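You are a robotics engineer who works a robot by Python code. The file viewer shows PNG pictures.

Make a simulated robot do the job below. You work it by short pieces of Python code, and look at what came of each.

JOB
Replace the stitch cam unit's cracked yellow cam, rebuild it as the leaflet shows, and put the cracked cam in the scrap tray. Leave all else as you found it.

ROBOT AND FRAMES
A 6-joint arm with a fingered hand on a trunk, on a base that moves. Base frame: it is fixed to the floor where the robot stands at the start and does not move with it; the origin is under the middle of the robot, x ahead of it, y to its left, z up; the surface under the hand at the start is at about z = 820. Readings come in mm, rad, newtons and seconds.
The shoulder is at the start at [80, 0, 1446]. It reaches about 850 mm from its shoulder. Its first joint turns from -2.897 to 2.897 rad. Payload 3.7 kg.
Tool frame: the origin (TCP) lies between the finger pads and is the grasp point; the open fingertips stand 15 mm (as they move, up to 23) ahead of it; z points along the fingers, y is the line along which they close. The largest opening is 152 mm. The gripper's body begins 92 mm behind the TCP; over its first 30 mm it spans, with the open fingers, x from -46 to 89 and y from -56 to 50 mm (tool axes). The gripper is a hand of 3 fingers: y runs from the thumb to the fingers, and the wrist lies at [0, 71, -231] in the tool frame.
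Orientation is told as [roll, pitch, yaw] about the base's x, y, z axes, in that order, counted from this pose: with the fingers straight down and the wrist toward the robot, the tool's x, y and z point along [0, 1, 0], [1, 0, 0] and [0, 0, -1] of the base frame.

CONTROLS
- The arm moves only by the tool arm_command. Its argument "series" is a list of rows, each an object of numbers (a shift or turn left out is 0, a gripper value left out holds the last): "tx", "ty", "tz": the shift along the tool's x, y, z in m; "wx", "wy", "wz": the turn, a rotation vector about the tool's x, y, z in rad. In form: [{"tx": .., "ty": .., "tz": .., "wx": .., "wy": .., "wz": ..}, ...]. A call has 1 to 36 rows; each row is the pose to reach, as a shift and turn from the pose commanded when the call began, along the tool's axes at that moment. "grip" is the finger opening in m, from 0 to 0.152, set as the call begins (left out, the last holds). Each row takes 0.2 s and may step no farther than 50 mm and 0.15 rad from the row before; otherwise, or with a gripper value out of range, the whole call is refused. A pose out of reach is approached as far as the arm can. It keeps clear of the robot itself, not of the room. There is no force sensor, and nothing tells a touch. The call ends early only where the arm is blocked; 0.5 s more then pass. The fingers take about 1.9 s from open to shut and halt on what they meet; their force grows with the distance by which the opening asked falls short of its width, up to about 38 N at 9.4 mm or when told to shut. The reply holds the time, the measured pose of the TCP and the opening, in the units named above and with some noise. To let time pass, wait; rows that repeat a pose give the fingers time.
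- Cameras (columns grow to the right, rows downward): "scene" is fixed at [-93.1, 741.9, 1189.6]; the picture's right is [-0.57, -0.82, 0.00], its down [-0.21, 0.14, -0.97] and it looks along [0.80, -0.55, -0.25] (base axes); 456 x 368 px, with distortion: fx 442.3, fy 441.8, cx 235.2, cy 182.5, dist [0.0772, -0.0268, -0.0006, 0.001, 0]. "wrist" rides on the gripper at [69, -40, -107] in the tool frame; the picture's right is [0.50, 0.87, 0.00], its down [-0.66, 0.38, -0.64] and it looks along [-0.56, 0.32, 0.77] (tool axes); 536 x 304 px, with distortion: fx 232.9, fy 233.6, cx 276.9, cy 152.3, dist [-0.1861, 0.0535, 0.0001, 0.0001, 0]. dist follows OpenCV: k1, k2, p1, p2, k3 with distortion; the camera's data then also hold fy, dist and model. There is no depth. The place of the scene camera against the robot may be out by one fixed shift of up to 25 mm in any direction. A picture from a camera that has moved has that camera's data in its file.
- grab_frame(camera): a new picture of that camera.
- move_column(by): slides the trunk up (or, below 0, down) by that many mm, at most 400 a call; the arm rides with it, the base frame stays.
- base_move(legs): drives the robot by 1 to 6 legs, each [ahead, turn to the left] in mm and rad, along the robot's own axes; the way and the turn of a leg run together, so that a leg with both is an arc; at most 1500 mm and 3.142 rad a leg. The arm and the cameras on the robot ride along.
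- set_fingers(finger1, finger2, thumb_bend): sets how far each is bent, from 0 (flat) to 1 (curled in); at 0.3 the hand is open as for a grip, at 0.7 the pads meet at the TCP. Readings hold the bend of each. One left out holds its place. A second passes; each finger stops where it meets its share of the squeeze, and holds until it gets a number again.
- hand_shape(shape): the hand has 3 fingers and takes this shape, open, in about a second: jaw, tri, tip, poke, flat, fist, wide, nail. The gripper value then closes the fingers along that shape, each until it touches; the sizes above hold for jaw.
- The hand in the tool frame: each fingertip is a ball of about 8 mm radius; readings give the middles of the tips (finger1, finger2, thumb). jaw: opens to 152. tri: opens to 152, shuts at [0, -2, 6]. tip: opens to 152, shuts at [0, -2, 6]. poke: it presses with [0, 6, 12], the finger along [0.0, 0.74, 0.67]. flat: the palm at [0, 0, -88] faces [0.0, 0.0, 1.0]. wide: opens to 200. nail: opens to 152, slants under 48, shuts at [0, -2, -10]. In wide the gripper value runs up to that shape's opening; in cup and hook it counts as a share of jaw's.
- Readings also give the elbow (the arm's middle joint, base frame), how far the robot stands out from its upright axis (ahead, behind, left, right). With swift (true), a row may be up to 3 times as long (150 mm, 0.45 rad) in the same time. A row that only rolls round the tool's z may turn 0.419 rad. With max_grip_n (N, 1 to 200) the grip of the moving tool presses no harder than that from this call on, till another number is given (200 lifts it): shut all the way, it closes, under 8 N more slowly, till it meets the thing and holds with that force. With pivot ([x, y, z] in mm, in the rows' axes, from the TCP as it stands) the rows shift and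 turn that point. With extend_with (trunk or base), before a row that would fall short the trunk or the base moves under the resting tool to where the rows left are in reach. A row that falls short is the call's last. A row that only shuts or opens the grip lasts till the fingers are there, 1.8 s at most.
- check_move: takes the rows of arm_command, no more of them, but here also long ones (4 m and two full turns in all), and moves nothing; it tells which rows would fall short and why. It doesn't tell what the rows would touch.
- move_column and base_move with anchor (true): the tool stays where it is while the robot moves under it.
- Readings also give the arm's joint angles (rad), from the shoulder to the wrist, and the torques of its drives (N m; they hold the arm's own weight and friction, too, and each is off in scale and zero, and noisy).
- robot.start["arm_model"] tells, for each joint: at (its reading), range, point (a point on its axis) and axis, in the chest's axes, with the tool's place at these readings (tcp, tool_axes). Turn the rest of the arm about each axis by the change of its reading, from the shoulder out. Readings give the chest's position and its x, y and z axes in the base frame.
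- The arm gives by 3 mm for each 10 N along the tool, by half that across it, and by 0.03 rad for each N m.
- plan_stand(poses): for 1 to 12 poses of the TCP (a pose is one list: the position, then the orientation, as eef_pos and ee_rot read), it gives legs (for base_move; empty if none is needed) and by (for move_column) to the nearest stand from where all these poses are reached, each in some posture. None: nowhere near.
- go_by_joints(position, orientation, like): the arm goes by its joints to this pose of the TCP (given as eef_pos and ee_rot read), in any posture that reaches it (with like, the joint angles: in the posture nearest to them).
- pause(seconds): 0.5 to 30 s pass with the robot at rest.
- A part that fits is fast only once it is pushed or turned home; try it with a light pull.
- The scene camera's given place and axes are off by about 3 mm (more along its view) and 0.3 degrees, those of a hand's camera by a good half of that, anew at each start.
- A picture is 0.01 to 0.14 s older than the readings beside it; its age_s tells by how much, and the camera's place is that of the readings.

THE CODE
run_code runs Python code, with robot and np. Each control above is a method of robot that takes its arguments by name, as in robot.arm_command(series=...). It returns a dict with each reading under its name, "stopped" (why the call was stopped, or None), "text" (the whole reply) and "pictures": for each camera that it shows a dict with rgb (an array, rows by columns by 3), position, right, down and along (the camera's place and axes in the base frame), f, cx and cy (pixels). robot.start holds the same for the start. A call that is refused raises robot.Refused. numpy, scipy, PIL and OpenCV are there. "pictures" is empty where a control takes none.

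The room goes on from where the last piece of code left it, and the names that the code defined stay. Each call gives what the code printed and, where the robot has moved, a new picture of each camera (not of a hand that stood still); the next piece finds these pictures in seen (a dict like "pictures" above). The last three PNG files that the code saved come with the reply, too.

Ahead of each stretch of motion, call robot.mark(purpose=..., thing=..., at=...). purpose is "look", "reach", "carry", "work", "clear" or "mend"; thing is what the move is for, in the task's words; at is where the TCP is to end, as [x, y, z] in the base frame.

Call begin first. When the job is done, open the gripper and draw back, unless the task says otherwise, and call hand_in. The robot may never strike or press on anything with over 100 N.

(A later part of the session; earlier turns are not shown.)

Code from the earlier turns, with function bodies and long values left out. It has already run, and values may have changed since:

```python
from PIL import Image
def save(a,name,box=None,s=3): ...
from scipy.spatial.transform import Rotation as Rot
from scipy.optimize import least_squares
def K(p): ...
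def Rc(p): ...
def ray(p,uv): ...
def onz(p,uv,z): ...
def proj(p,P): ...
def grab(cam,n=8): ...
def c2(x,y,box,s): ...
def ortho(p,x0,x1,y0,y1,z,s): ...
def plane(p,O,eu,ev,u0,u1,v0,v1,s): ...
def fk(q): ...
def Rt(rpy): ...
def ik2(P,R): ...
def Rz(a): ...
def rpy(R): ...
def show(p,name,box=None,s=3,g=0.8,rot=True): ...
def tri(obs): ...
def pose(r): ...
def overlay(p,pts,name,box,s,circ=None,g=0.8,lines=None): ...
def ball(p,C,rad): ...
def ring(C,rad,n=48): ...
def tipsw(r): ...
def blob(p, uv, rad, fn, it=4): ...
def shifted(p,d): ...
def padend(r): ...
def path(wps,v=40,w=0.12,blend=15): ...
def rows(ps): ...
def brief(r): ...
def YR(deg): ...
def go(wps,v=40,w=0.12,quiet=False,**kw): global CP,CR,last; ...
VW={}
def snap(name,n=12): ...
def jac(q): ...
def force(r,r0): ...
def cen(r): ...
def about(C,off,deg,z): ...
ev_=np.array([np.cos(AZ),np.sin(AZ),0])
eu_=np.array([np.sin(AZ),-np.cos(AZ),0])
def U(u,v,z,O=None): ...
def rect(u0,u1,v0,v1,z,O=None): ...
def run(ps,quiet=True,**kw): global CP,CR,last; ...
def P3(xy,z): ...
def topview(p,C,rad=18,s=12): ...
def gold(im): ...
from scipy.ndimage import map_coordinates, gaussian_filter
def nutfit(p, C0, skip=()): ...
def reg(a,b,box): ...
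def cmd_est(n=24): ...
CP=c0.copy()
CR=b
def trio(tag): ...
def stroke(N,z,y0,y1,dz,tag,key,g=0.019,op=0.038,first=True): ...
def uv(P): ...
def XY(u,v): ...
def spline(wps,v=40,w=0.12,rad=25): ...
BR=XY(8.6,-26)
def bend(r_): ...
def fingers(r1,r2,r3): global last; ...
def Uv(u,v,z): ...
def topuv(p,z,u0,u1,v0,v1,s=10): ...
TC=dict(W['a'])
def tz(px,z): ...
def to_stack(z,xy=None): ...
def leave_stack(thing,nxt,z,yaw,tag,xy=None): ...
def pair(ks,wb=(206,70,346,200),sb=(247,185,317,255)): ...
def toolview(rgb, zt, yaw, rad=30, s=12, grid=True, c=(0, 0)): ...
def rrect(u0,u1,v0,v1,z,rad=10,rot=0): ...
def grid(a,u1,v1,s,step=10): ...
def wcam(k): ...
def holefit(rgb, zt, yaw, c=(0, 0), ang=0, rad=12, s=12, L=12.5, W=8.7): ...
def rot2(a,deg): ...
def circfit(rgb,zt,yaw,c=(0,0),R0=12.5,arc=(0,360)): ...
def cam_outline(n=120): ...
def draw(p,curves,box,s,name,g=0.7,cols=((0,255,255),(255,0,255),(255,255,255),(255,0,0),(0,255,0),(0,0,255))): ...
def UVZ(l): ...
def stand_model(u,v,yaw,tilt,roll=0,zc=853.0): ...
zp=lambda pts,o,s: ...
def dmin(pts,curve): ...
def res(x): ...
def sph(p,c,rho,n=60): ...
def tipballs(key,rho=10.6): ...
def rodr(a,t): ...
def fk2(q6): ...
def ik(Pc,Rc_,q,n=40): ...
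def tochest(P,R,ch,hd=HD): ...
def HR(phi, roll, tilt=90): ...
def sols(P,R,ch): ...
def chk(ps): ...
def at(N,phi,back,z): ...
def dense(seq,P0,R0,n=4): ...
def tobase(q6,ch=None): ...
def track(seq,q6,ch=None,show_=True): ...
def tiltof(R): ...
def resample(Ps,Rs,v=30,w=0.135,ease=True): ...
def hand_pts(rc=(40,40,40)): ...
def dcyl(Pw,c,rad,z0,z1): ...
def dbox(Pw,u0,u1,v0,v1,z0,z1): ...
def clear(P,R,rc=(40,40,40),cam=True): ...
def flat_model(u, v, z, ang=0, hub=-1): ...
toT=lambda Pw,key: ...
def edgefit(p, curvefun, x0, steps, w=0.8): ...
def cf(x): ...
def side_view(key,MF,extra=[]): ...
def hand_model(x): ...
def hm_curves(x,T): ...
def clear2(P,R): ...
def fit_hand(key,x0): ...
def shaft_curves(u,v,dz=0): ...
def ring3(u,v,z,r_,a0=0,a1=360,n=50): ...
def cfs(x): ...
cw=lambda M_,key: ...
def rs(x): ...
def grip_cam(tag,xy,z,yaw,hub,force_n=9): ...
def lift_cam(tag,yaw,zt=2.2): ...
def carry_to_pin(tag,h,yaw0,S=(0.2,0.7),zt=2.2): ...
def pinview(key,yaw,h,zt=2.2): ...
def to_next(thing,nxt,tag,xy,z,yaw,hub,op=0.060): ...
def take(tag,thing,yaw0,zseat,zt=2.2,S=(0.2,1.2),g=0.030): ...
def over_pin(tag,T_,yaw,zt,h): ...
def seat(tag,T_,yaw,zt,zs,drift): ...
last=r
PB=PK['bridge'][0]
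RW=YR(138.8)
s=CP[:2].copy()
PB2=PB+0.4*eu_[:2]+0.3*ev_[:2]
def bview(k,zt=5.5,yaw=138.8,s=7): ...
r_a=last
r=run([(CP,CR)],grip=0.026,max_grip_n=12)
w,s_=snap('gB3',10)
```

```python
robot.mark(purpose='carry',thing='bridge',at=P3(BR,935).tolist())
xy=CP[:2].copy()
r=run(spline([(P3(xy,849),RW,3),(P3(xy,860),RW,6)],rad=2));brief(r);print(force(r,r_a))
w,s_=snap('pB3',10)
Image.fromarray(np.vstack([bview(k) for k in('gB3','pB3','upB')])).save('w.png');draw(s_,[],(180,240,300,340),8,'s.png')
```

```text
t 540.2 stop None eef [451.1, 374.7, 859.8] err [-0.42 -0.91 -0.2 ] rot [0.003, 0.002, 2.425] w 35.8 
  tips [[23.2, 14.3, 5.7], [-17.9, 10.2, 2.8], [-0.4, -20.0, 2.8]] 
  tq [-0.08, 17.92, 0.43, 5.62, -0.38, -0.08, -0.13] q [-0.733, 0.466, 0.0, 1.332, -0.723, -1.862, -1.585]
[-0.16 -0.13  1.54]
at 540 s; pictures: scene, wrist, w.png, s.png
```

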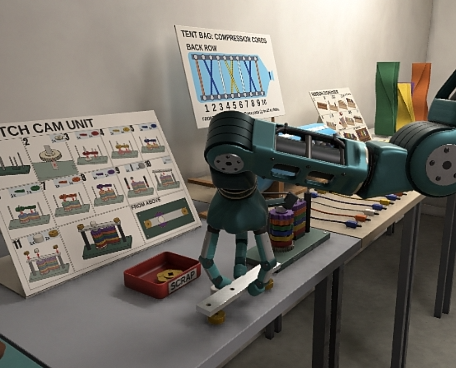

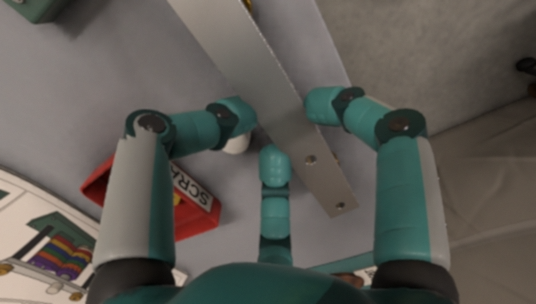

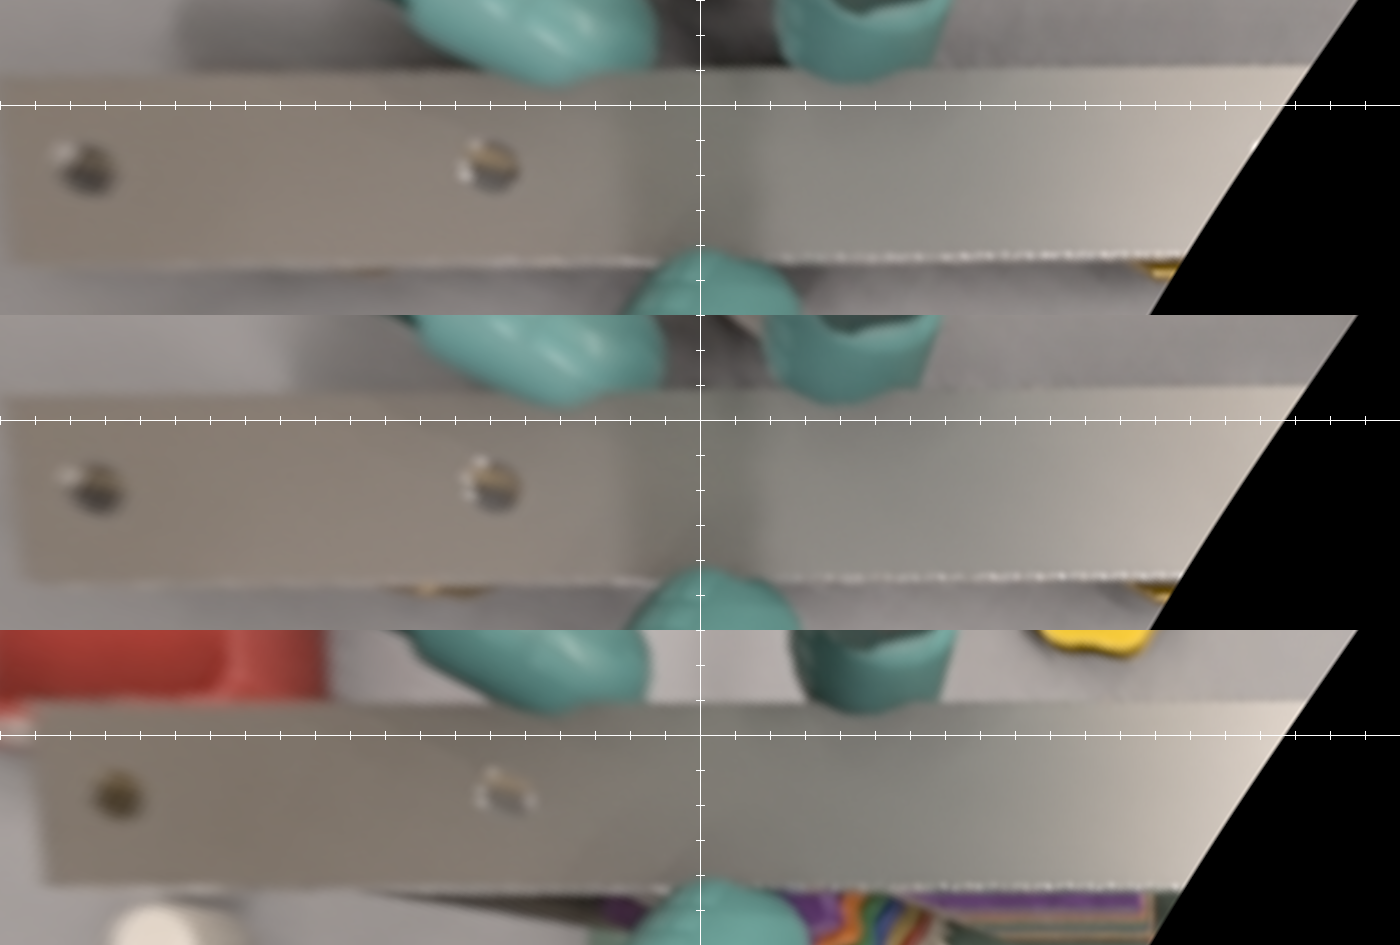

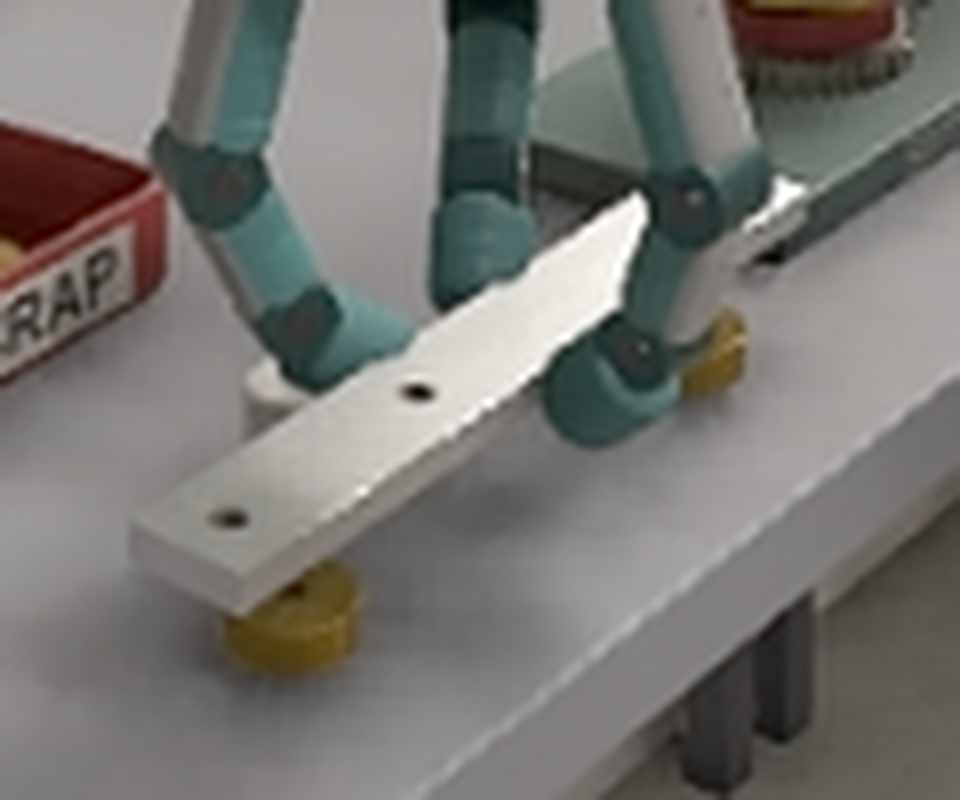

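```python
from scipy.ndimage import gaussian_filter1d
RWW=YR(138.8)
def b2t(x,P):
    # bridge model points (u,v,up) -> tool frame ; x=[u,v,zt,yaw,roll(about v),pitch(about u)] at hand yaw 138.8
    Rm=Rot.from_euler('xyz',np.radians([x[5],x[4],x[3]])).as_matrix()
    Q=np.atleast_2d(P)@Rm.T+[x[0],x[1],-x[2]]
    return (Q[:,:1]*eu_+Q[:,1:2]*ev_+Q[:,2:]*np.array([0,0,1.]))@RWW
def smp(rgb,q): return np.stack([map_coordinates(rgb[...,k].astype(float),[q[:,1],q[:,0]],order=3,mode='nearest') for k in range(3)],-1)
BM=dict(far=13.2,near=-13.2,end=68.8,h1=0.,h2=56.8)
def bmeas(rgb,x):
    out=[];d=np.arange(-2.5,2.51,0.05)
    for v in list(np.arange(-100,-70,4))+list(np.arange(-34,-24,3))+list(np.arange(28,66,4)):
        P=np.c_[BM['far']+d,v+0*d,0*d];q=proj(TC,b2t(x,P))
        if q[:,1].min()<2: continue
        s=smp(rgb,q);g=np.linalg.norm(np.gradient(gaussian_filter1d(s,6,axis=0,mode='nearest'),axis=0),axis=1);k=np.argmax(g)
        if 5<k<len(d)-6: out.append(('far',q[k],g[k]))
    for v in list(np.arange(-94,-50,3))+list(np.arange(-10,20,3)):
        P=np.c_[BM['near']+d,v+0*d,0*d];s=0
        for dv in(-1,0,1): s=s+smp(rgb,proj(TC,b2t(x,P+[0,dv,0]))).sum(1)
        q=proj(TC,b2t(x,P))
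        if q[:,1].min()<2: continue
        g=-gaussian_filter1d(s,9,order=2,mode='nearest');k=np.argmax(g)
        if 5<k<len(d)-6: out.append(('near',q[k],g[k]))
    d=np.arange(-4,4.01,0.05)
    for u in np.arange(-10,10.1,2):
        P=np.c_[u+0*d,BM['end']+d,0*d];q=proj(TC,b2t(x,P))
        s=smp(rgb,q);g=np.linalg.norm(np.gradient(gaussian_filter1d(s,10,axis=0,mode='nearest'),axis=0),axis=1);k=np.argmax(g)
        if 5<k<len(d)-6: out.append(('end',q[k],g[k]))
    return out
def backp(x,qs):
    # pixel -> point on the bridge's top plane (model coords)
    res=[]
    for q in qs:
        o=least_squares(lambda p:proj(TC,b2t(x,[p[0],p[1],0]))[0]-q,[0,0]);res.append(o.x)
    return np.array(res)
x0=np.array([-8.9,28.0,5.5,0,0,0])
for k in('aB3','aB2','hB2','gB3','pB3','upB'):
    xx=x0.copy()
    if k=='hB2': xx=np.array([-8.,27.5,23,0,0,0])
    m=bmeas(VW[k]['w']['rgb'],xx);B=backp(xx,[a[1] for a in m]);t=np.array([a[0] for a in m])
    s=k+': '
    for nm,i,j in(('far',1,0),('near',1,0),('end',0,1)):
        b=B[t==nm]
        o=least_squares(lambda c:c[0]+c[1]*b[:,i]-b[:,j],[np.median(b[:,j]),0],loss='soft_l1',f_scale=.1)
        s+=f"{nm} n{len(b)} {o.x[0]:.2f} slope {np.degrees(o.x[1]):.2f} rms {np.median(abs(o.fun)):.2f} | "
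    print(s)
```

```text
aB3: far n22 13.17 slope 0.27 rms 0.05 | near n25 -13.57 slope -0.11 rms 0.04 | end n11 69.43 slope -1.48 rms 0.08 | 
aB2: far n22 13.51 slope -0.25 rms 0.21 | near n24 -13.33 slope -0.87 rms 0.09 | end n11 68.53 slope 0.46 rms 0.14 | 
hB2: far n22 13.28 slope 0.26 rms 0.04 | near n24 -13.34 slope -0.12 rms 0.05 | end n11 69.00 slope 0.62 rms 0.16 | 
gB3: far n22 13.66 slope -0.42 rms 0.04 | near n25 -13.51 slope -0.68 rms 0.06 | end n11 71.66 slope 2.69 rms 0.08 | 
pB3: far n22 12.89 slope -0.41 rms 0.07 | near n25 -14.02 slope -0.43 rms 0.06 | end n11 70.40 slope 5.66 rms 0.06 | 
upB: far n22 13.75 slope 0.14 rms 0.18 | near n24 -13.16 slope -0.35 rms 0.05 | end n11 66.95 slope 5.62 rms 0.10 |
at 540 s; pictures: none, as the robot has not moved
```

```python
r=robot.pause(seconds=1.0);last=r;print(r['fingertips'],r['gripper_width'])
w,s_=snap('pB4',10)
def bline(k,xx=x0):
    m=bmeas(VW[k]['w']['rgb'],xx);B=backp(xx,[a[1] for a in m]);t=np.array([a[0] for a in m]);s=k+': '
    for nm,i,j in(('far',1,0),('near',1,0),('end',0,1)):
        b=B[t==nm]
        o=least_squares(lambda c:c[0]+c[1]*b[:,i]-b[:,j],[np.median(b[:,j]),0],loss='soft_l1',f_scale=.1)
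        s+=f"{nm} n{len(b)} {o.x[0]:.2f} slope {np.degrees(o.x[1]):.2f} rms {np.median(abs(o.fun)):.2f} | "
    print(s)
bline('pB3');bline('pB4')
for bx in((304,154,318,168),(334,198,348,212),(238,105,256,125),(262,143,290,160),(302,92,325,118)): print(reg(VW['pB3']['w']['rgb'],w['rgb'],bx))
Image.fromarray(np.vstack([bview(k) for k in('pB3','pB4')])).save('w.png')
```

```text
[[23.2, 14.3, 5.7], [-17.9, 10.2, 2.8], [-0.4, -20.0, 2.8]] 35.8
pB3: far n22 12.89 slope -0.41 rms 0.07 | near n25 -14.02 slope -0.43 rms 0.06 | end n11 70.40 slope 5.66 rms 0.06 | 
pB4: far n22 12.90 slope -0.40 rms 0.05 | near n25 -14.03 slope -0.44 rms 0.03 | end n11 70.45 slope 5.67 rms 0.05 | 
[ 0.    0.    0.98 -0.15]
[ 0.01  0.    0.99 -0.51]
[ 0.01 -0.01  0.98 -0.2 ]
[0.02 0.   0.98 0.13]
[-0.03 -0.05  0.98 -0.18]
at 541 s; pictures: scene, wrist, w.png
```

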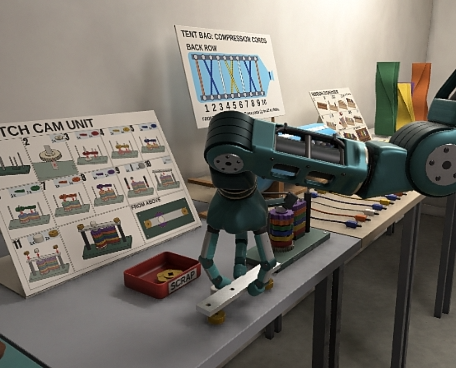

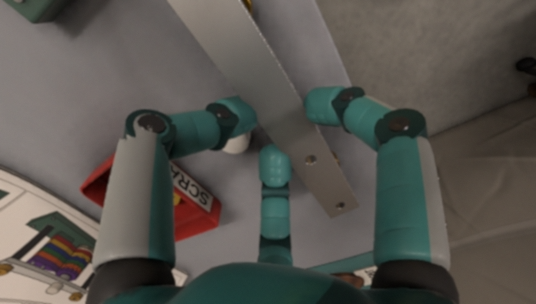

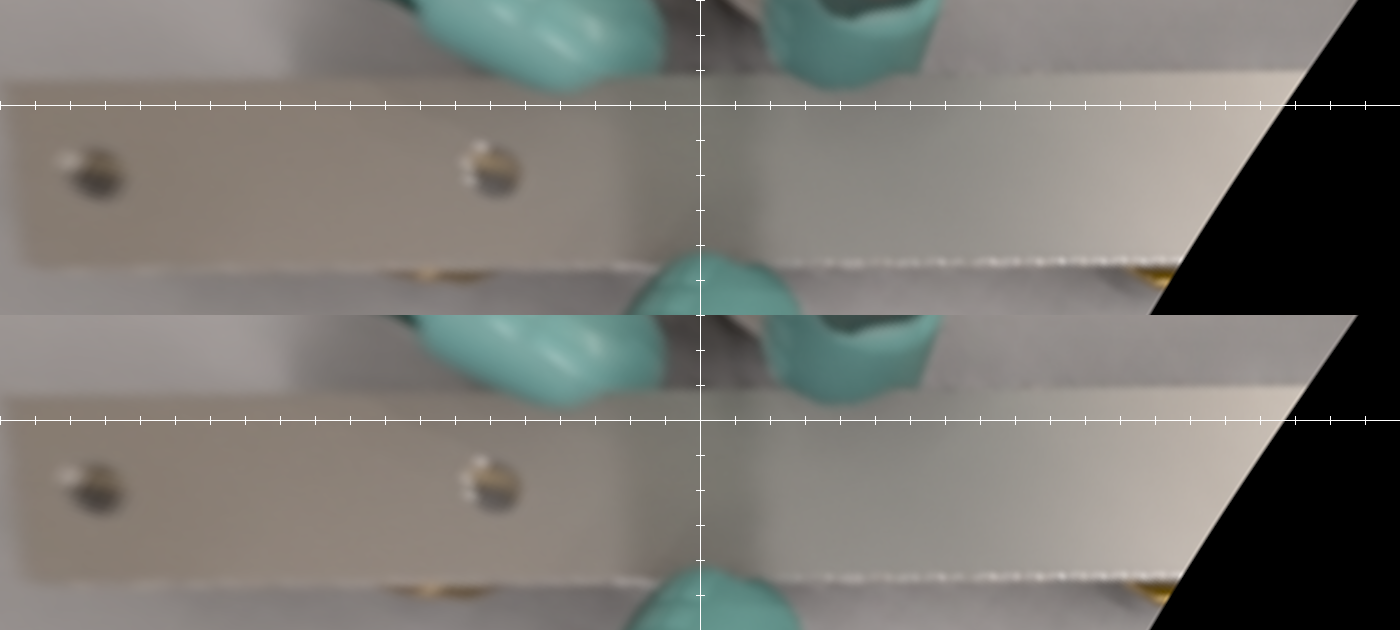

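```python
def blob(rgb,c,r=3.0):
    lum=rgb.sum(2).astype(float);c=np.array(c,float)
    yy,xx=np.mgrid[int(c[1])-4:int(c[1])+6,int(c[0])-5:int(c[0])+7]
    m=((xx-c[0])/(r+1))**2+((yy-c[1])/(r*0.75))**2<1
    L=lum[yy,xx]
    def f(p):
        g=np.exp(-((xx-p[0])**2/(2*p[2]**2)+(yy-p[1])**2/(2*p[3]**2)))
        return ((p[4]+p[6]*(xx-c[0])+p[7]*(yy-c[1]))*(1-p[5]*g)-L)[m]
    o=least_squares(f,[c[0],c[1],1.3,.8,L[m].max(),.7,0,0]);return o.x[:2]
def zp(x,y,box=(180,240),s=8): return np.array([(x+.5)/s-.5+box[0],(y+.5)/s-.5+box[1]])
sc=VW['aB3']['s']
qa=[blob(VW['hB2']['s']['rgb'],zp(219,601)),blob(VW['hB2']['s']['rgb'],zp(408,472))]
qp=[blob(VW['pB4']['s']['rgb'],zp(229,518)),blob(VW['pB4']['s']['rgb'],zp(416,392))]
print(qa,qp)
def world(k,x,P):
    d=VW[k];return d['CP']+[0,0,-1.1]+b2t(x,P)@d['CR'].T
xa=np.array([-9.1,28.0,5.5,-0.08,0,0]);HP=np.array([[0,57.,0],[0,0,0]])
print(proj(sc,world('aB3',xa,HP)))
off=np.array(qa)-proj(sc,world('aB3',xa,HP));print(off)
def wh(k,c):
    # hole centre in the wrist picture by a ring fit, on the plane zt=5.5
    return circfit(VW[k]['w']['rgb'],5.5,138.8,c=c,R0=3.5,arc=(0,352))[0]
for k,cs in(('aB3',[(-8.8,85),(-8.8,28)]),('pB4',[(-9.8,85.9),(-9.5,29.1)]),('gB3',[(-9.3,87.4),(-8.7,29.5)]),('upB',[(-9,83),(-8.7,27.6)])): print(k,[wh(k,c) for c in cs])
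```

```text
[array([207.29, 314.79]), array([231.03, 298.73])] [array([208.3 , 304.51]), array([231.87, 288.64])]
[[206.45 317.08]
 [230.99 300.56]]
[[ 0.84 -2.28]
 [ 0.04 -1.83]]
aB3 [array([-8.98, 84.96]), array([-8.89, 27.82])]
pB4 [array([-10.07,  85.81]), array([-9.68, 28.84])]
gB3 [array([-9.54, 87.06]), array([-8.92, 29.2 ])]
upB [array([-8.83, 82.97]), array([-8.1 , 28.81])]
at 541 s; pictures: none, as the robot has not moved
```

```python
def bfit(k,xi,hs=None,qs=None,prior=None):
    rgb=VW[k]['w']['rgb'];m=bmeas(rgb,xi);t=np.array([a[0] for a in m]);q=np.array([a[1] for a in m])
    flat=np.array([0,0,5.5,0,0,0.])
    B=backp(flat,q)  # apparent points on the plane zt=5.5 (hand uv)
    cam=np.array([TC['position']@RWW.T@eu_,TC['position']@RWW.T@ev_,(TC['position']@RWW.T)[2]])
    def onplane(x,A):
        Rm=Rot.from_euler('xyz',np.radians([x[5],x[4],x[3]])).as_matrix();o=np.array([x[0],x[1],-x[2]])
        c=(cam-o)@Rm;d=(np.c_[A,-5.5*np.ones(len(A))]-cam)@Rm;s=-c[2]/d[:,2];return (c+s[:,None]*d)[:,:2]
    return B,t,onplane
Ba,ta,onp=bfit('aB3',x0);Ma=onp(xa,Ba)
def lin(M,t):
    o={}
    for nm,i,j in(('far',1,0),('near',1,0),('end',0,1)):
        b=M[t==nm];o[nm]=least_squares(lambda c:c[0]+c[1]*b[:,i]-b[:,j],[np.median(b[:,j]),0],loss='soft_l1',f_scale=.1).x
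    return o
LM=lin(Ma,ta);LM['end'][1]=np.radians(-0.3);HM=onp(xa,np.array([[-8.98,84.96],[-8.89,27.82]]));print(LM,HM)
def bpose(k,hs,qs=None,offs=None,xi=x0,zprior=None):
    B,t,_=bfit(k,xi)
    def f(x):
        M=onp(x,B);e=[]
        for nm,i,j,sg in(('far',1,0,.25),('near',1,0,.25),('end',0,1,.3)):
            b=M[t==nm];e+=list((LM[nm][0]+LM[nm][1]*b[:,i]-b[:,j])/sg)
        if hs is not None: e+=list((onp(x,np.array(hs))-HM).ravel()/.3)
        if qs is not None: e+=list((proj(sc,world(k,x,HP))+offs-np.array(qs)).ravel()/.15)
        if zprior: e+=[(x[2]-zprior[0])/zprior[1],x[5]/zprior[2]]
        return np.array(e)
    o=least_squares(f,xi,loss='soft_l1');return o.x,np.sqrt(np.diag(np.linalg.inv(o.jac.T@o.jac)))
print('wrist only',bpose('pB4',[[-10.07,85.81],[-9.68,28.84]]))
xB,sg=bpose('pB4',[[-10.07,85.81],[-9.68,28.84]],qp,off);print('joint',xB,sg)
print('aB2',bpose('aB2',None,zprior=(5.4,.1,.05)))
print('gB',bpose('gB',None,zprior=(5.9,.5,.1)))
print('upB',bpose('upB',[[-8.83,82.97],[-8.6,27.8]]))
```

```text
{'far': array([13.37,  0.  ]), 'near': array([-13.37,  -0.  ]), 'end': array([69.43, -0.01])} [[ 0.04 56.96]
 [ 0.21 -0.18]]
wrist only (array([-9.65, 29.38,  5.49,  0.43, -3.57, -0.3 ]), array([0.12, 0.74, 0.41, 0.08, 0.58, 0.24]))
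joint [-9.98 27.54  4.37  0.5  -2.68 -0.18] [0.07 0.22 0.2  0.07 0.65 0.2 ]
aB2 (array([-8.75, 26.91,  5.41,  0.54,  0.23,  0.02]), array([0.07, 0.22, 0.1 , 0.06, 0.53, 0.05]))
gB (array([-8.17, 28.51,  6.73,  0.22, -2.28,  0.04]), array([0.15, 0.82, 0.5 , 0.07, 0.69, 0.11]))
upB (array([-8.08, 29.55,  7.69,  0.02, -5.03, -0.4 ]), array([0.13, 0.69, 0.46, 0.07, 0.92, 0.26]))
at 541 s; pictures: none, as the robot has not moved
```

```python
xB=np.array([-9.9,28.0,4.6,0.48,-3.3,-0.2])
def bridge_tcp(xB,tgt=(0.1,1.2),ztop=928,ang=0.15,lev=3.0):
    R=Rot.from_rotvec(ev_*np.radians(lev)).as_matrix()@YR(138.8+ang-xB[3])
    d=R@b2t(xB,[0,0,-3.5])[0]
    return P3(XY(*tgt),ztop-3.5+1.1)-d,R
TB,RB=bridge_tcp(xB);print(uv(TB),TB[2],np.degrees(rpy(RB)))
xy=CP[:2].copy()
ps=spline([(P3(xy,935),RW,22),(P3(XY(-25,125),973),YR(148),26),(P3(XY(6,-10),973),RB,26),(P3(TB[:2],966),RB,8),(P3(TB[:2],960),RB,4)],rad=30)
print(len(ps),chk(ps))
for p,R in ps: print(uv(p),p[2].round(1),np.degrees(rpy(R)).round(1))
```

```text
[ 10.05 -26.84] 933.1839509151331 [  2.61  -1.49 138.44]
17 row 4, 5 (row 4: joint 5 at its end (1 is at the shoulder); short by 12.0 mm and 0.0 rad; another posture of the arm reaches the last pose; with extend_with the robot looks for a place from which the rows are in reach)
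[-47.  208.3] 868.2 [  0.    0.  138.8]
[-47.  208.3] 888.4 [  0.    0.  138.8]
[-46.86 207.79] 909.3 [  0.    0.  138.8]
[-45.31 201.88] 930.0 [  0.    0.  138.8]
[-40.92 185.27] 944.9 [  0.    0.  141.3]
[-35.28 163.94] 955.2 [  0.    0.  143.7]
[-29.53 141.98] 964.7 [  0.    0.  146.1]
[-23.77 118.95] 970.8 [  0.1  -0.1 147.6]
[-18.15  95.15] 973.0 [  0.6  -0.4 145.9]
[-12.64  71.19] 973.0 [  1.   -0.6 144.2]
[-7.14 47.23] 973.0 [  1.5  -0.9 142.5]
[-1.64 23.28] 973.0 [  1.9  -1.2 140.8]
[ 3.86 -0.68] 973.0 [  2.4  -1.4 139.1]
[  7.67 -16.94] 970.1 [  2.6  -1.5 138.4]
[  9.37 -24.02] 967.2 [  2.6  -1.5 138.4]
[ 10.05 -26.84] 963.8 [  2.6  -1.5 138.4]
[ 10.05 -26.84] 960.0 [  2.6  -1.5 138.4]
at 541 s; pictures: scene, wrist
```

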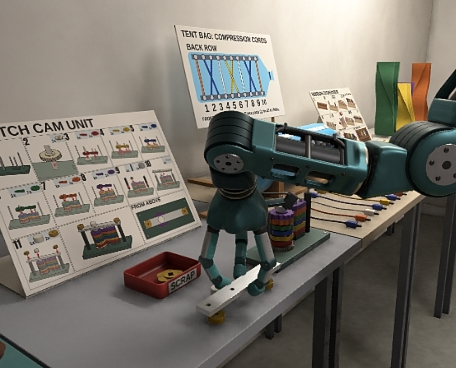

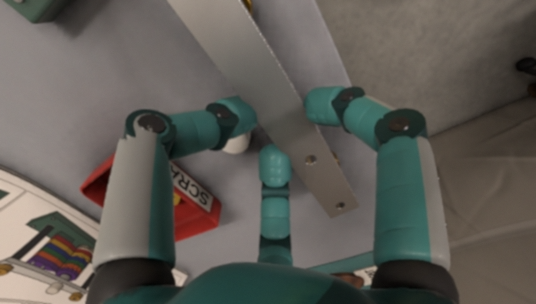

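```python
LV=Rot.from_rotvec(ev_*np.radians(3)).as_matrix()
ps=spline([(P3(xy,935),LV@YR(141),22),(P3(XY(-22,125),973),LV@YR(146),26),(P3(XY(6,-10),973),RB,26),(P3(TB[:2],966),RB,8),(P3(TB[:2],960),RB,4)],rad=30)
c=chk(ps);print(len(ps),c)
if not c:
    r=run(ps);brief(r);w,s_=snap('hB4',10);bline('pB4');bline('hB4')
    for bx in((304,154,318,168),(334,198,348,212)): print(reg(VW['pB4']['w']['rgb'],w['rgb'],bx))
    Image.fromarray(np.vstack([bview(k) for k in('pB4','hB4','upB')])).save('w.png')
    Image.fromarray(np.vstack([draw(VW[k]['s'],[],(250,170,325,215),14,None) for k in('hB4','upB')])).save('s.png')
```

```text
17 row 4, 5, 6, 7, 8 (row 4: joint 5 at its end (1 is at the shoulder); short by 10.0 mm and 0.017 rad; another posture of the arm reaches the last pose; with extend_with the robot looks for a place from which the rows are in reach)
at 541 s; pictures: scene, wrist
```

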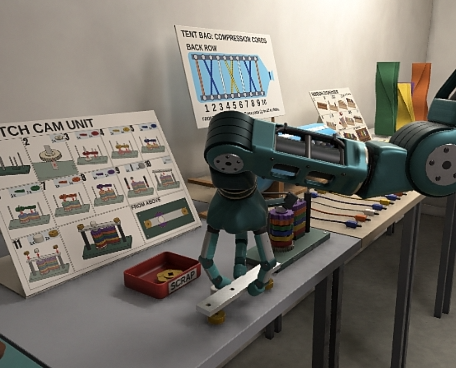

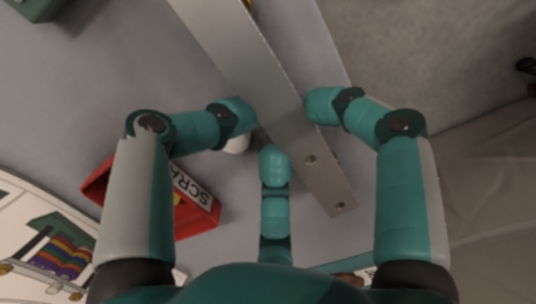

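```python
ps=spline([(P3(xy,935),YR(146),22),(P3(XY(-24,125),973),YR(150),26),(P3(XY(6,-10),973),RB,26),(P3(TB[:2],966),RB,8),(P3(TB[:2],960),RB,4)],rad=30)
c=chk(ps);print(len(ps),c)
if not c:
    r=run(ps);brief(r);w,s_=snap('hB4',10);bline('pB4');bline('hB4')
    for bx in((304,154,318,168),(334,198,348,212)): print(reg(VW['pB4']['w']['rgb'],w['rgb'],bx))
    Image.fromarray(np.vstack([bview(k) for k in('pB4','hB4','upB')])).save('w.png')
    Image.fromarray(np.vstack([draw(VW[k]['s'],[],(250,170,325,215),14,None) for k in('hB4','upB')])).save('s.png')
```

```text
17 None
t 544.9 stop None eef [579.8, 171.1, 958.8] err [-1.33 -0.18 -1.2 ] rot [0.045, -0.024, 2.415] w 35.8 
  tips [[23.2, 14.3, 5.7], [-17.9, 10.2, 2.8], [-0.4, -20.0, 2.8]] 
  tq [-1.18, 17.56, 0.61, 5.04, -0.29, 0.57, -0.12] q [-0.162, 0.452, 0.0, 1.759, -0.672, -1.881, -2.29]
pB4: far n22 12.90 slope -0.40 rms 0.05 | near n25 -14.03 slope -0.44 rms 0.03 | end n11 70.45 slope 5.67 rms 0.05 | 
hB4: far n22 13.97 slope 0.32 rms 0.68 | near n22 -14.84 slope -1.11 rms 0.11 | end n11 70.30 slope 6.60 rms 0.08 | 
[ -0.02  -0.24   1.25 -14.41]
[-0.12 -0.07  0.96  8.75]
at 545 s; pictures: scene, wrist, w.png, s.png
```

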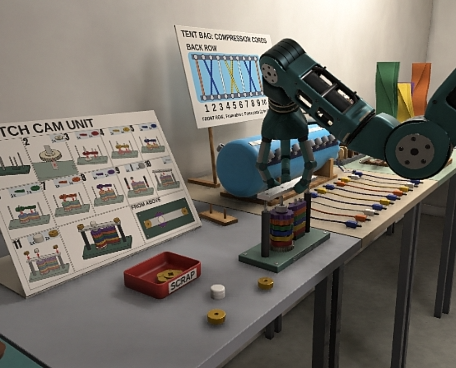

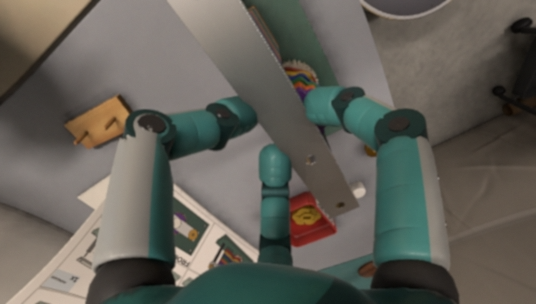

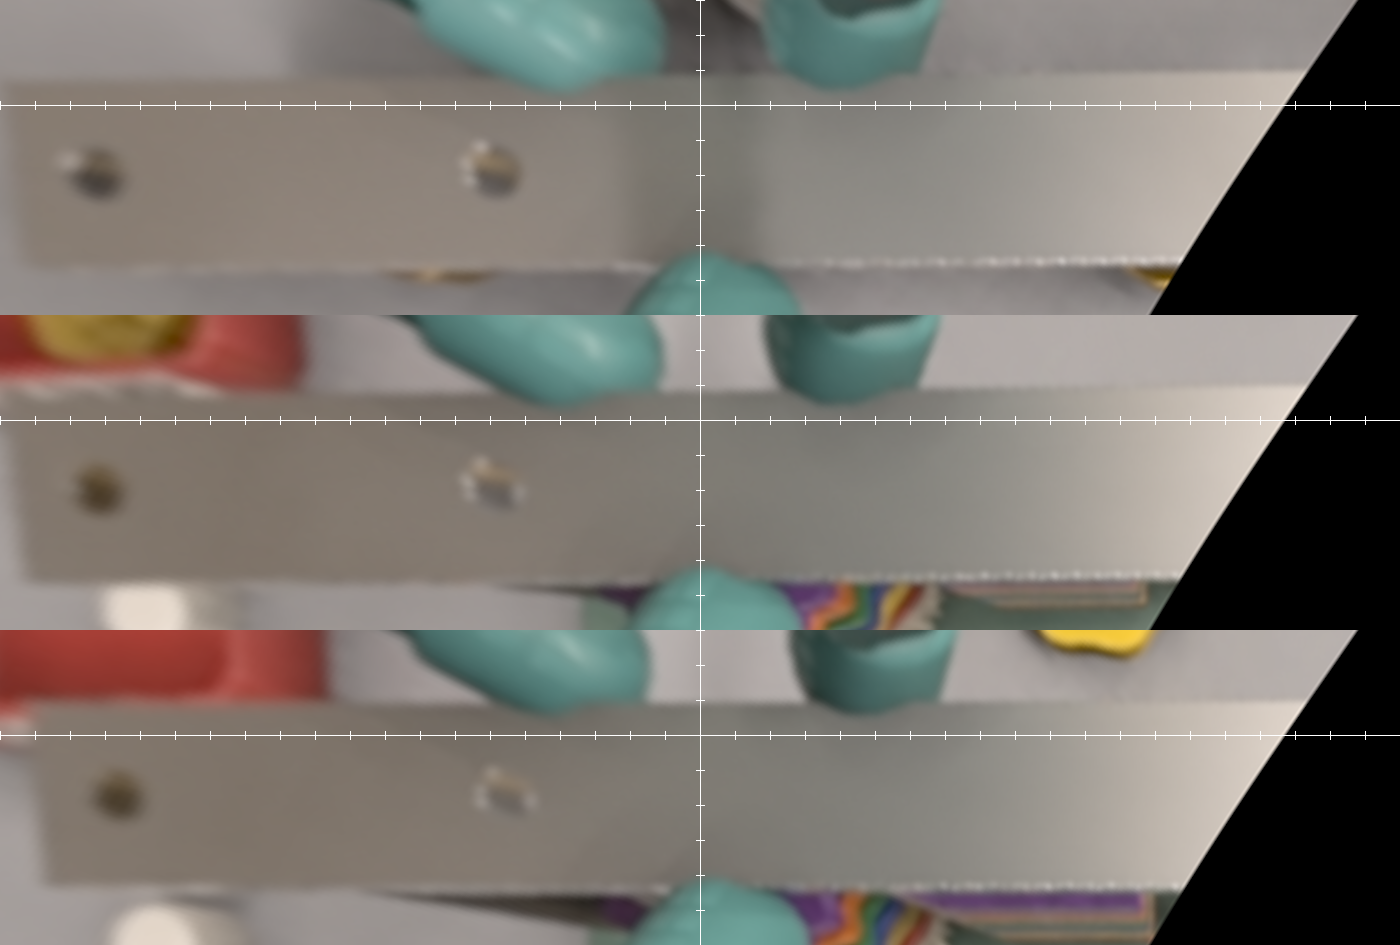

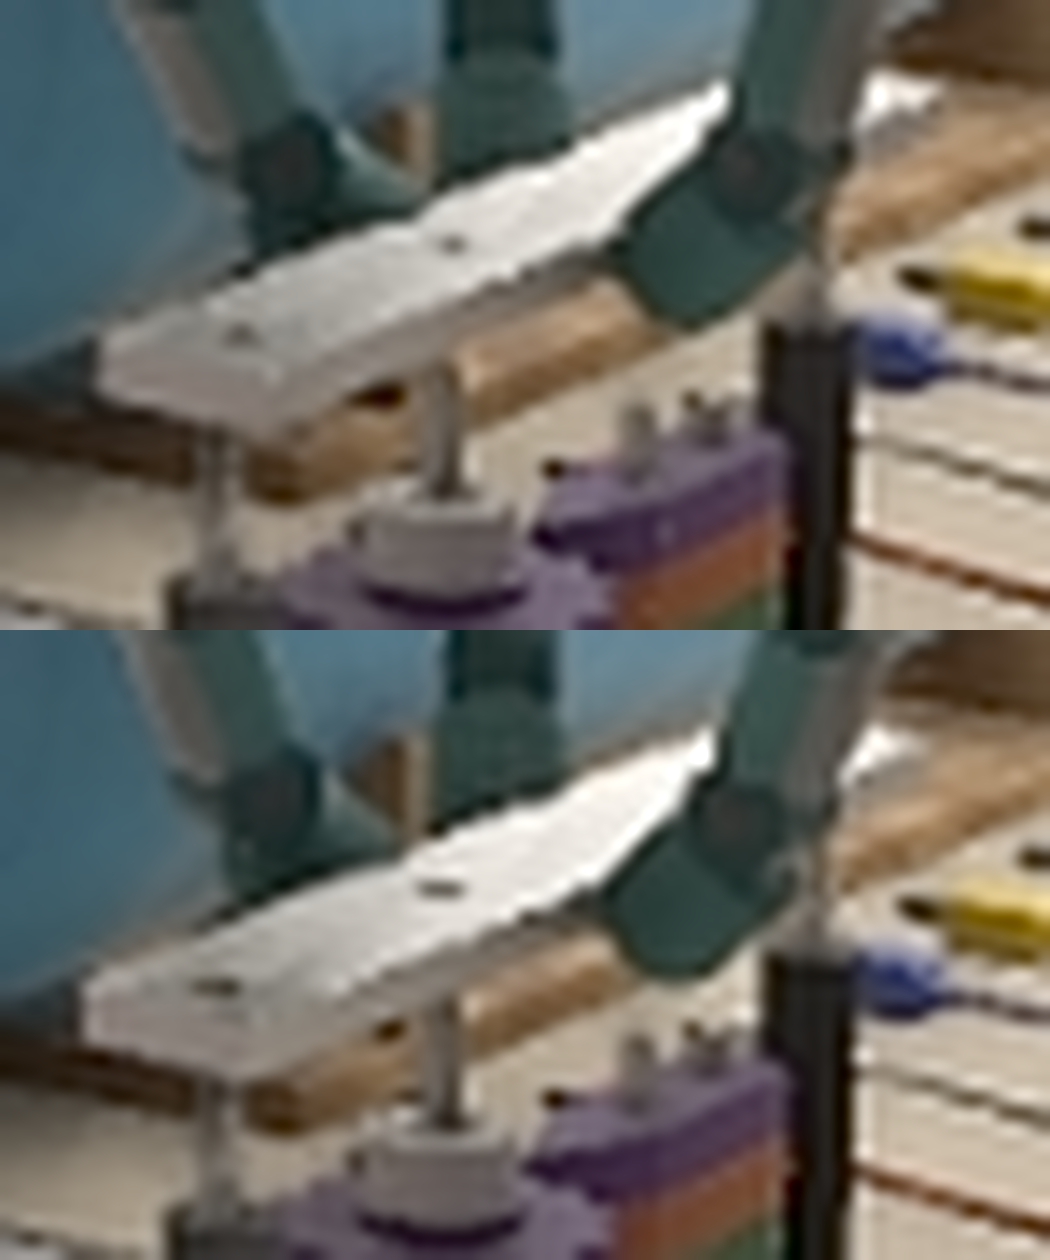

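```python
def bcurves(k,x):
    th=np.linspace(0,2*np.pi,24);W=13.2
    L=[np.array([[W,69,0],[-W,69,0],[-W,-121,0],[W,-121,0],[W,69,0]]),np.array([[W,69,0],[W,69,-7],[-W,69,-7],[-W,69,0],[-W,69,-7],[-W,-121,-7],[-W,-121,0]])]
    L+=[np.c_[3.2*np.cos(th),v+3.2*np.sin(th),0*th] for v in(57,0,-108.6)]
    return [world(k,x,c) for c in L]
xs={'aB2':np.array([-8.75,26.91,5.41,0.54,0.2,0]),'hB4':xB,'upB':np.array([-8.08,29.55,7.69,0.02,-5.03,-0.4]),'aB3':xa}
cols=((255,0,0),(255,0,255),(0,200,0),(0,200,0),(0,200,0))
pins=[np.array([P3(XY(u,v),z) for z in(921,960)]) for u,v in((0.4,58.2),(0.1,1.2),(0,-107.4))]
a=[draw(VW['aB2']['s'],bcurves('aB2',xs['aB2']),(252,182,322,220),20,None,cols=cols),draw(VW['hB4']['s'],bcurves('hB4',xB)+pins,(252,170,322,215),20,None,cols=cols+((0,0,255),)*3)]
Image.fromarray(np.vstack(a)).save('s.png')
```

```text
at 545 s; pictures: s.png
```

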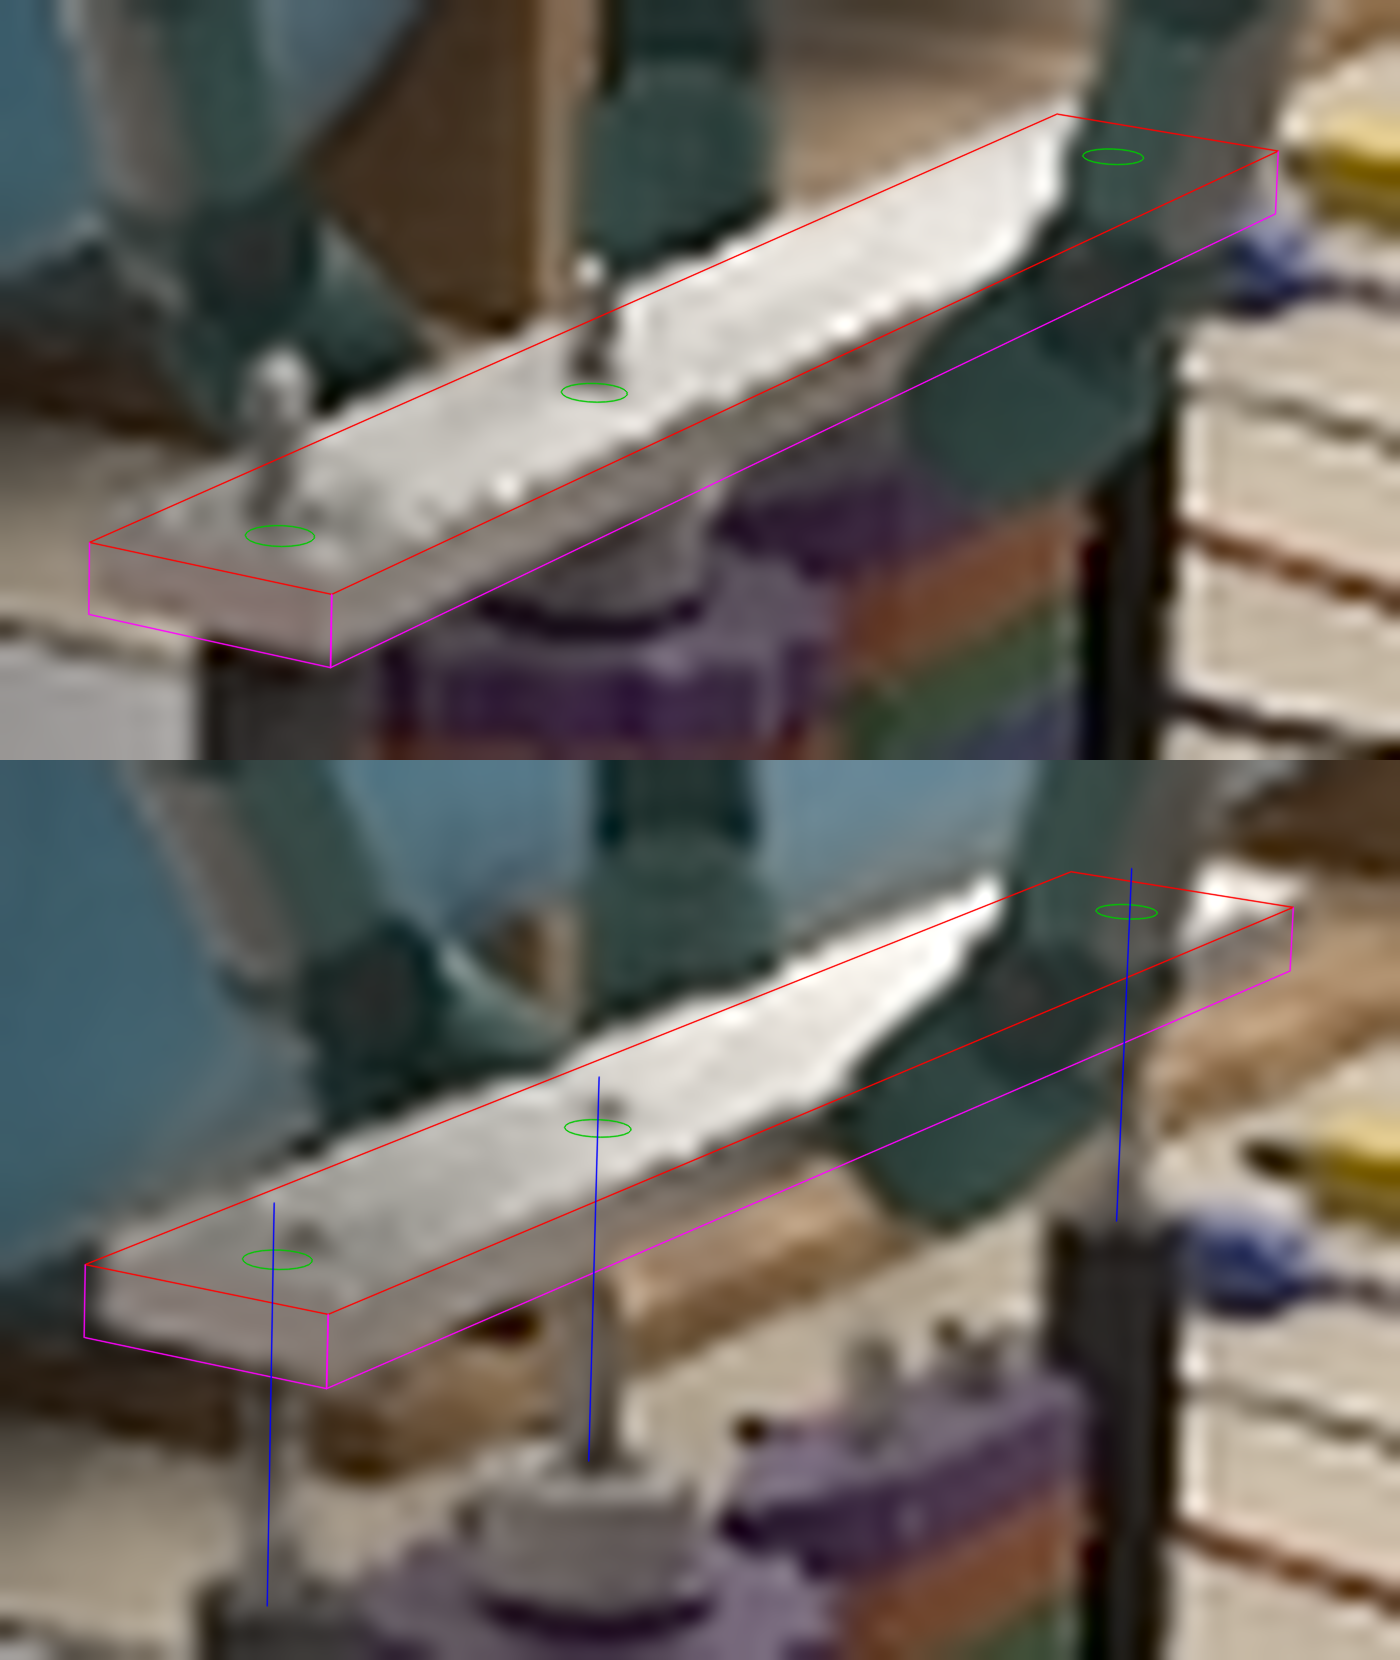

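```python
r_a=last;TB2=TB[:2]+0.3*eu_[:2]+0.5*ev_[:2]
r=run(spline([(P3(TB2,957.5),RB,2),(P3(TB2,949),RB,2.2)],rad=1));print(force(r,r_a),np.array(r['eef_pos'])-CP,r['fingertips'],r['ee_rot'])
w,s_=snap('iB4',10)
Image.fromarray(np.vstack([bview(k) for k in('hB4','iB4')])).save('w.png')
draw(s_,bcurves('iB4',xB)+pins,(252,172,322,220),20,'s.png',cols=cols+((0,0,255),)*3)
```

```text
[ 0.27 -0.03 -0.63] [ 0.25 -1.55 -1.4 ] [[23.2, 14.3, 5.7], [-16.0, 9.3, 4.0], [-0.4, -20.0, 2.8]] [0.045, -0.024, 2.415]
at 546 s; pictures: scene, wrist, w.png, s.png
```

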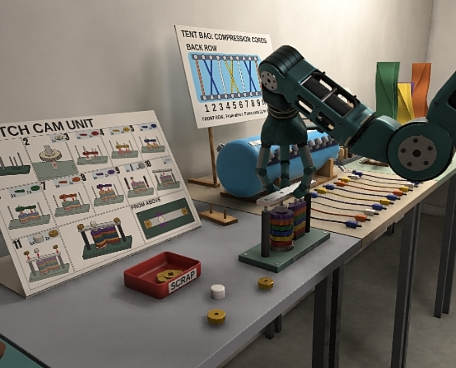

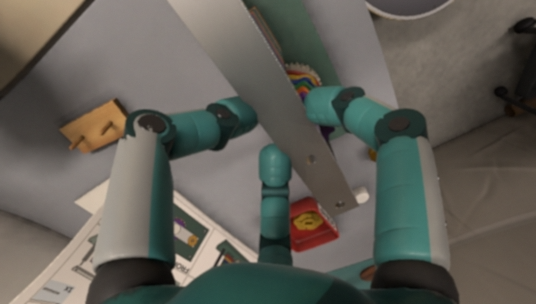

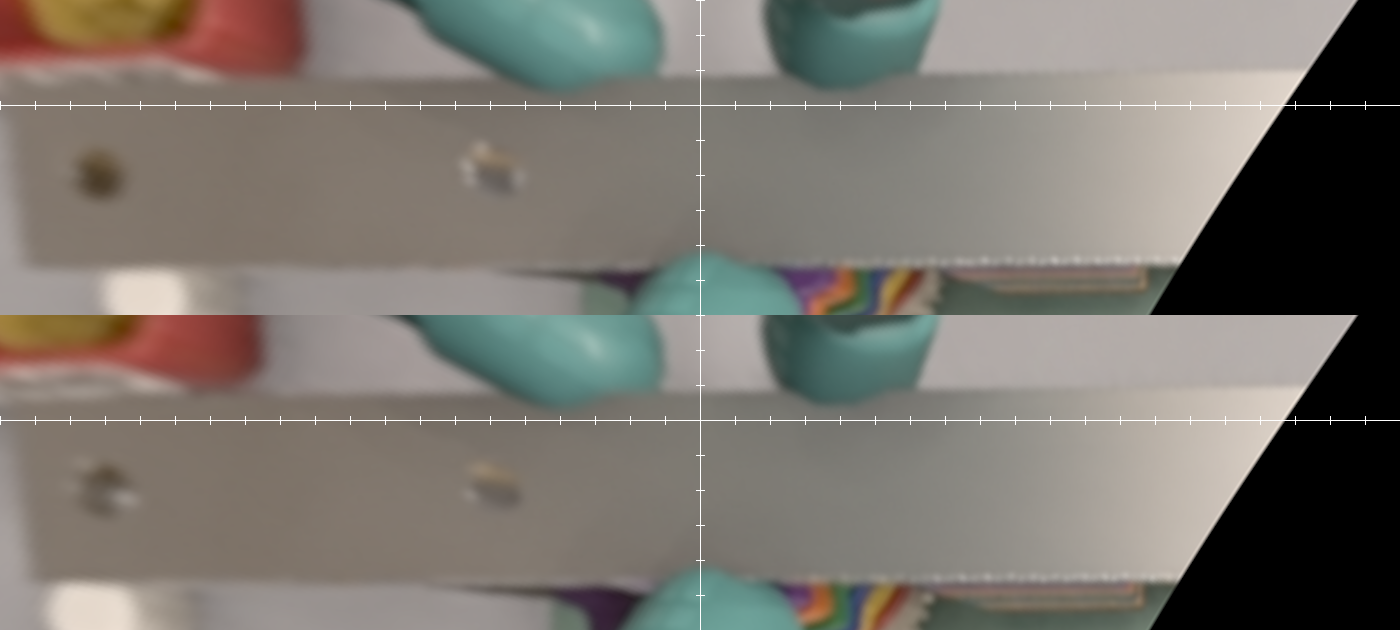

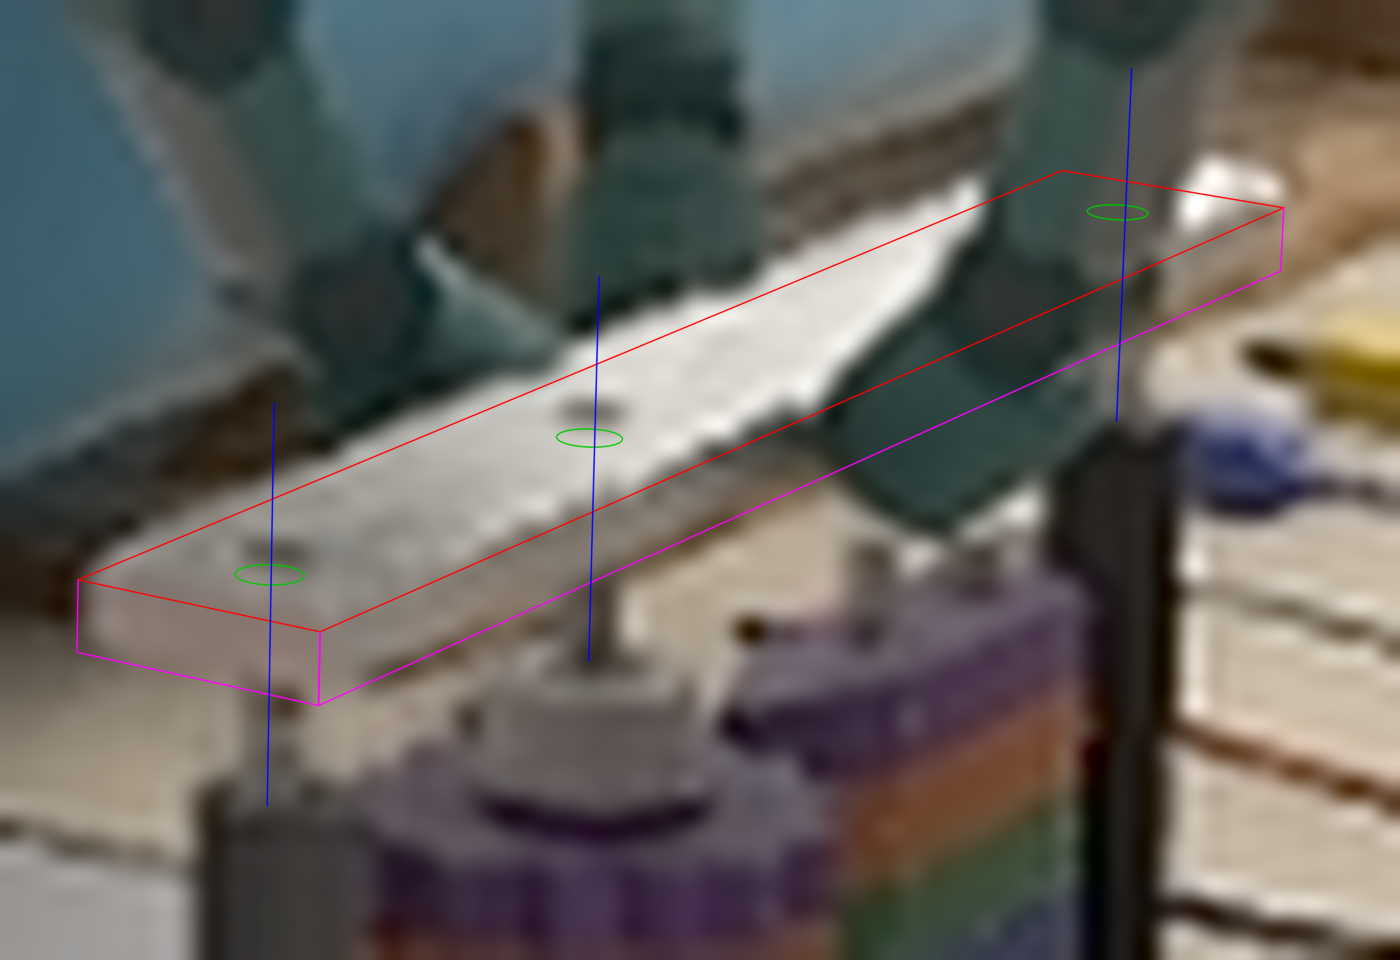

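```python
TB3=TB2-0.2*ev_[:2]
r=run(spline([(P3(TB3,943),RB,2.2)],rad=1));print(force(r,r_a),np.array(r['eef_pos'])-CP,r['fingertips'],r['ee_rot'])
w,s_=snap('jB4',10)
Image.fromarray(np.vstack([bview(k) for k in('hB4','iB4','jB4')])).save('w.png')
draw(s_,bcurves('jB4',xB)+pins,(252,172,322,220),20,'s.png',cols=cols+((0,0,255),)*3)
```

```text
[-0.44 -0.22 -1.64] [ 0.78 -0.16 -1.3 ] [[23.2, 14.3, 5.7], [-16.0, 9.3, 4.0], [0.0, -18.9, 2.4]] [0.045, -0.024, 2.415]
at 547 s; pictures: scene, wrist, w.png, s.png
```

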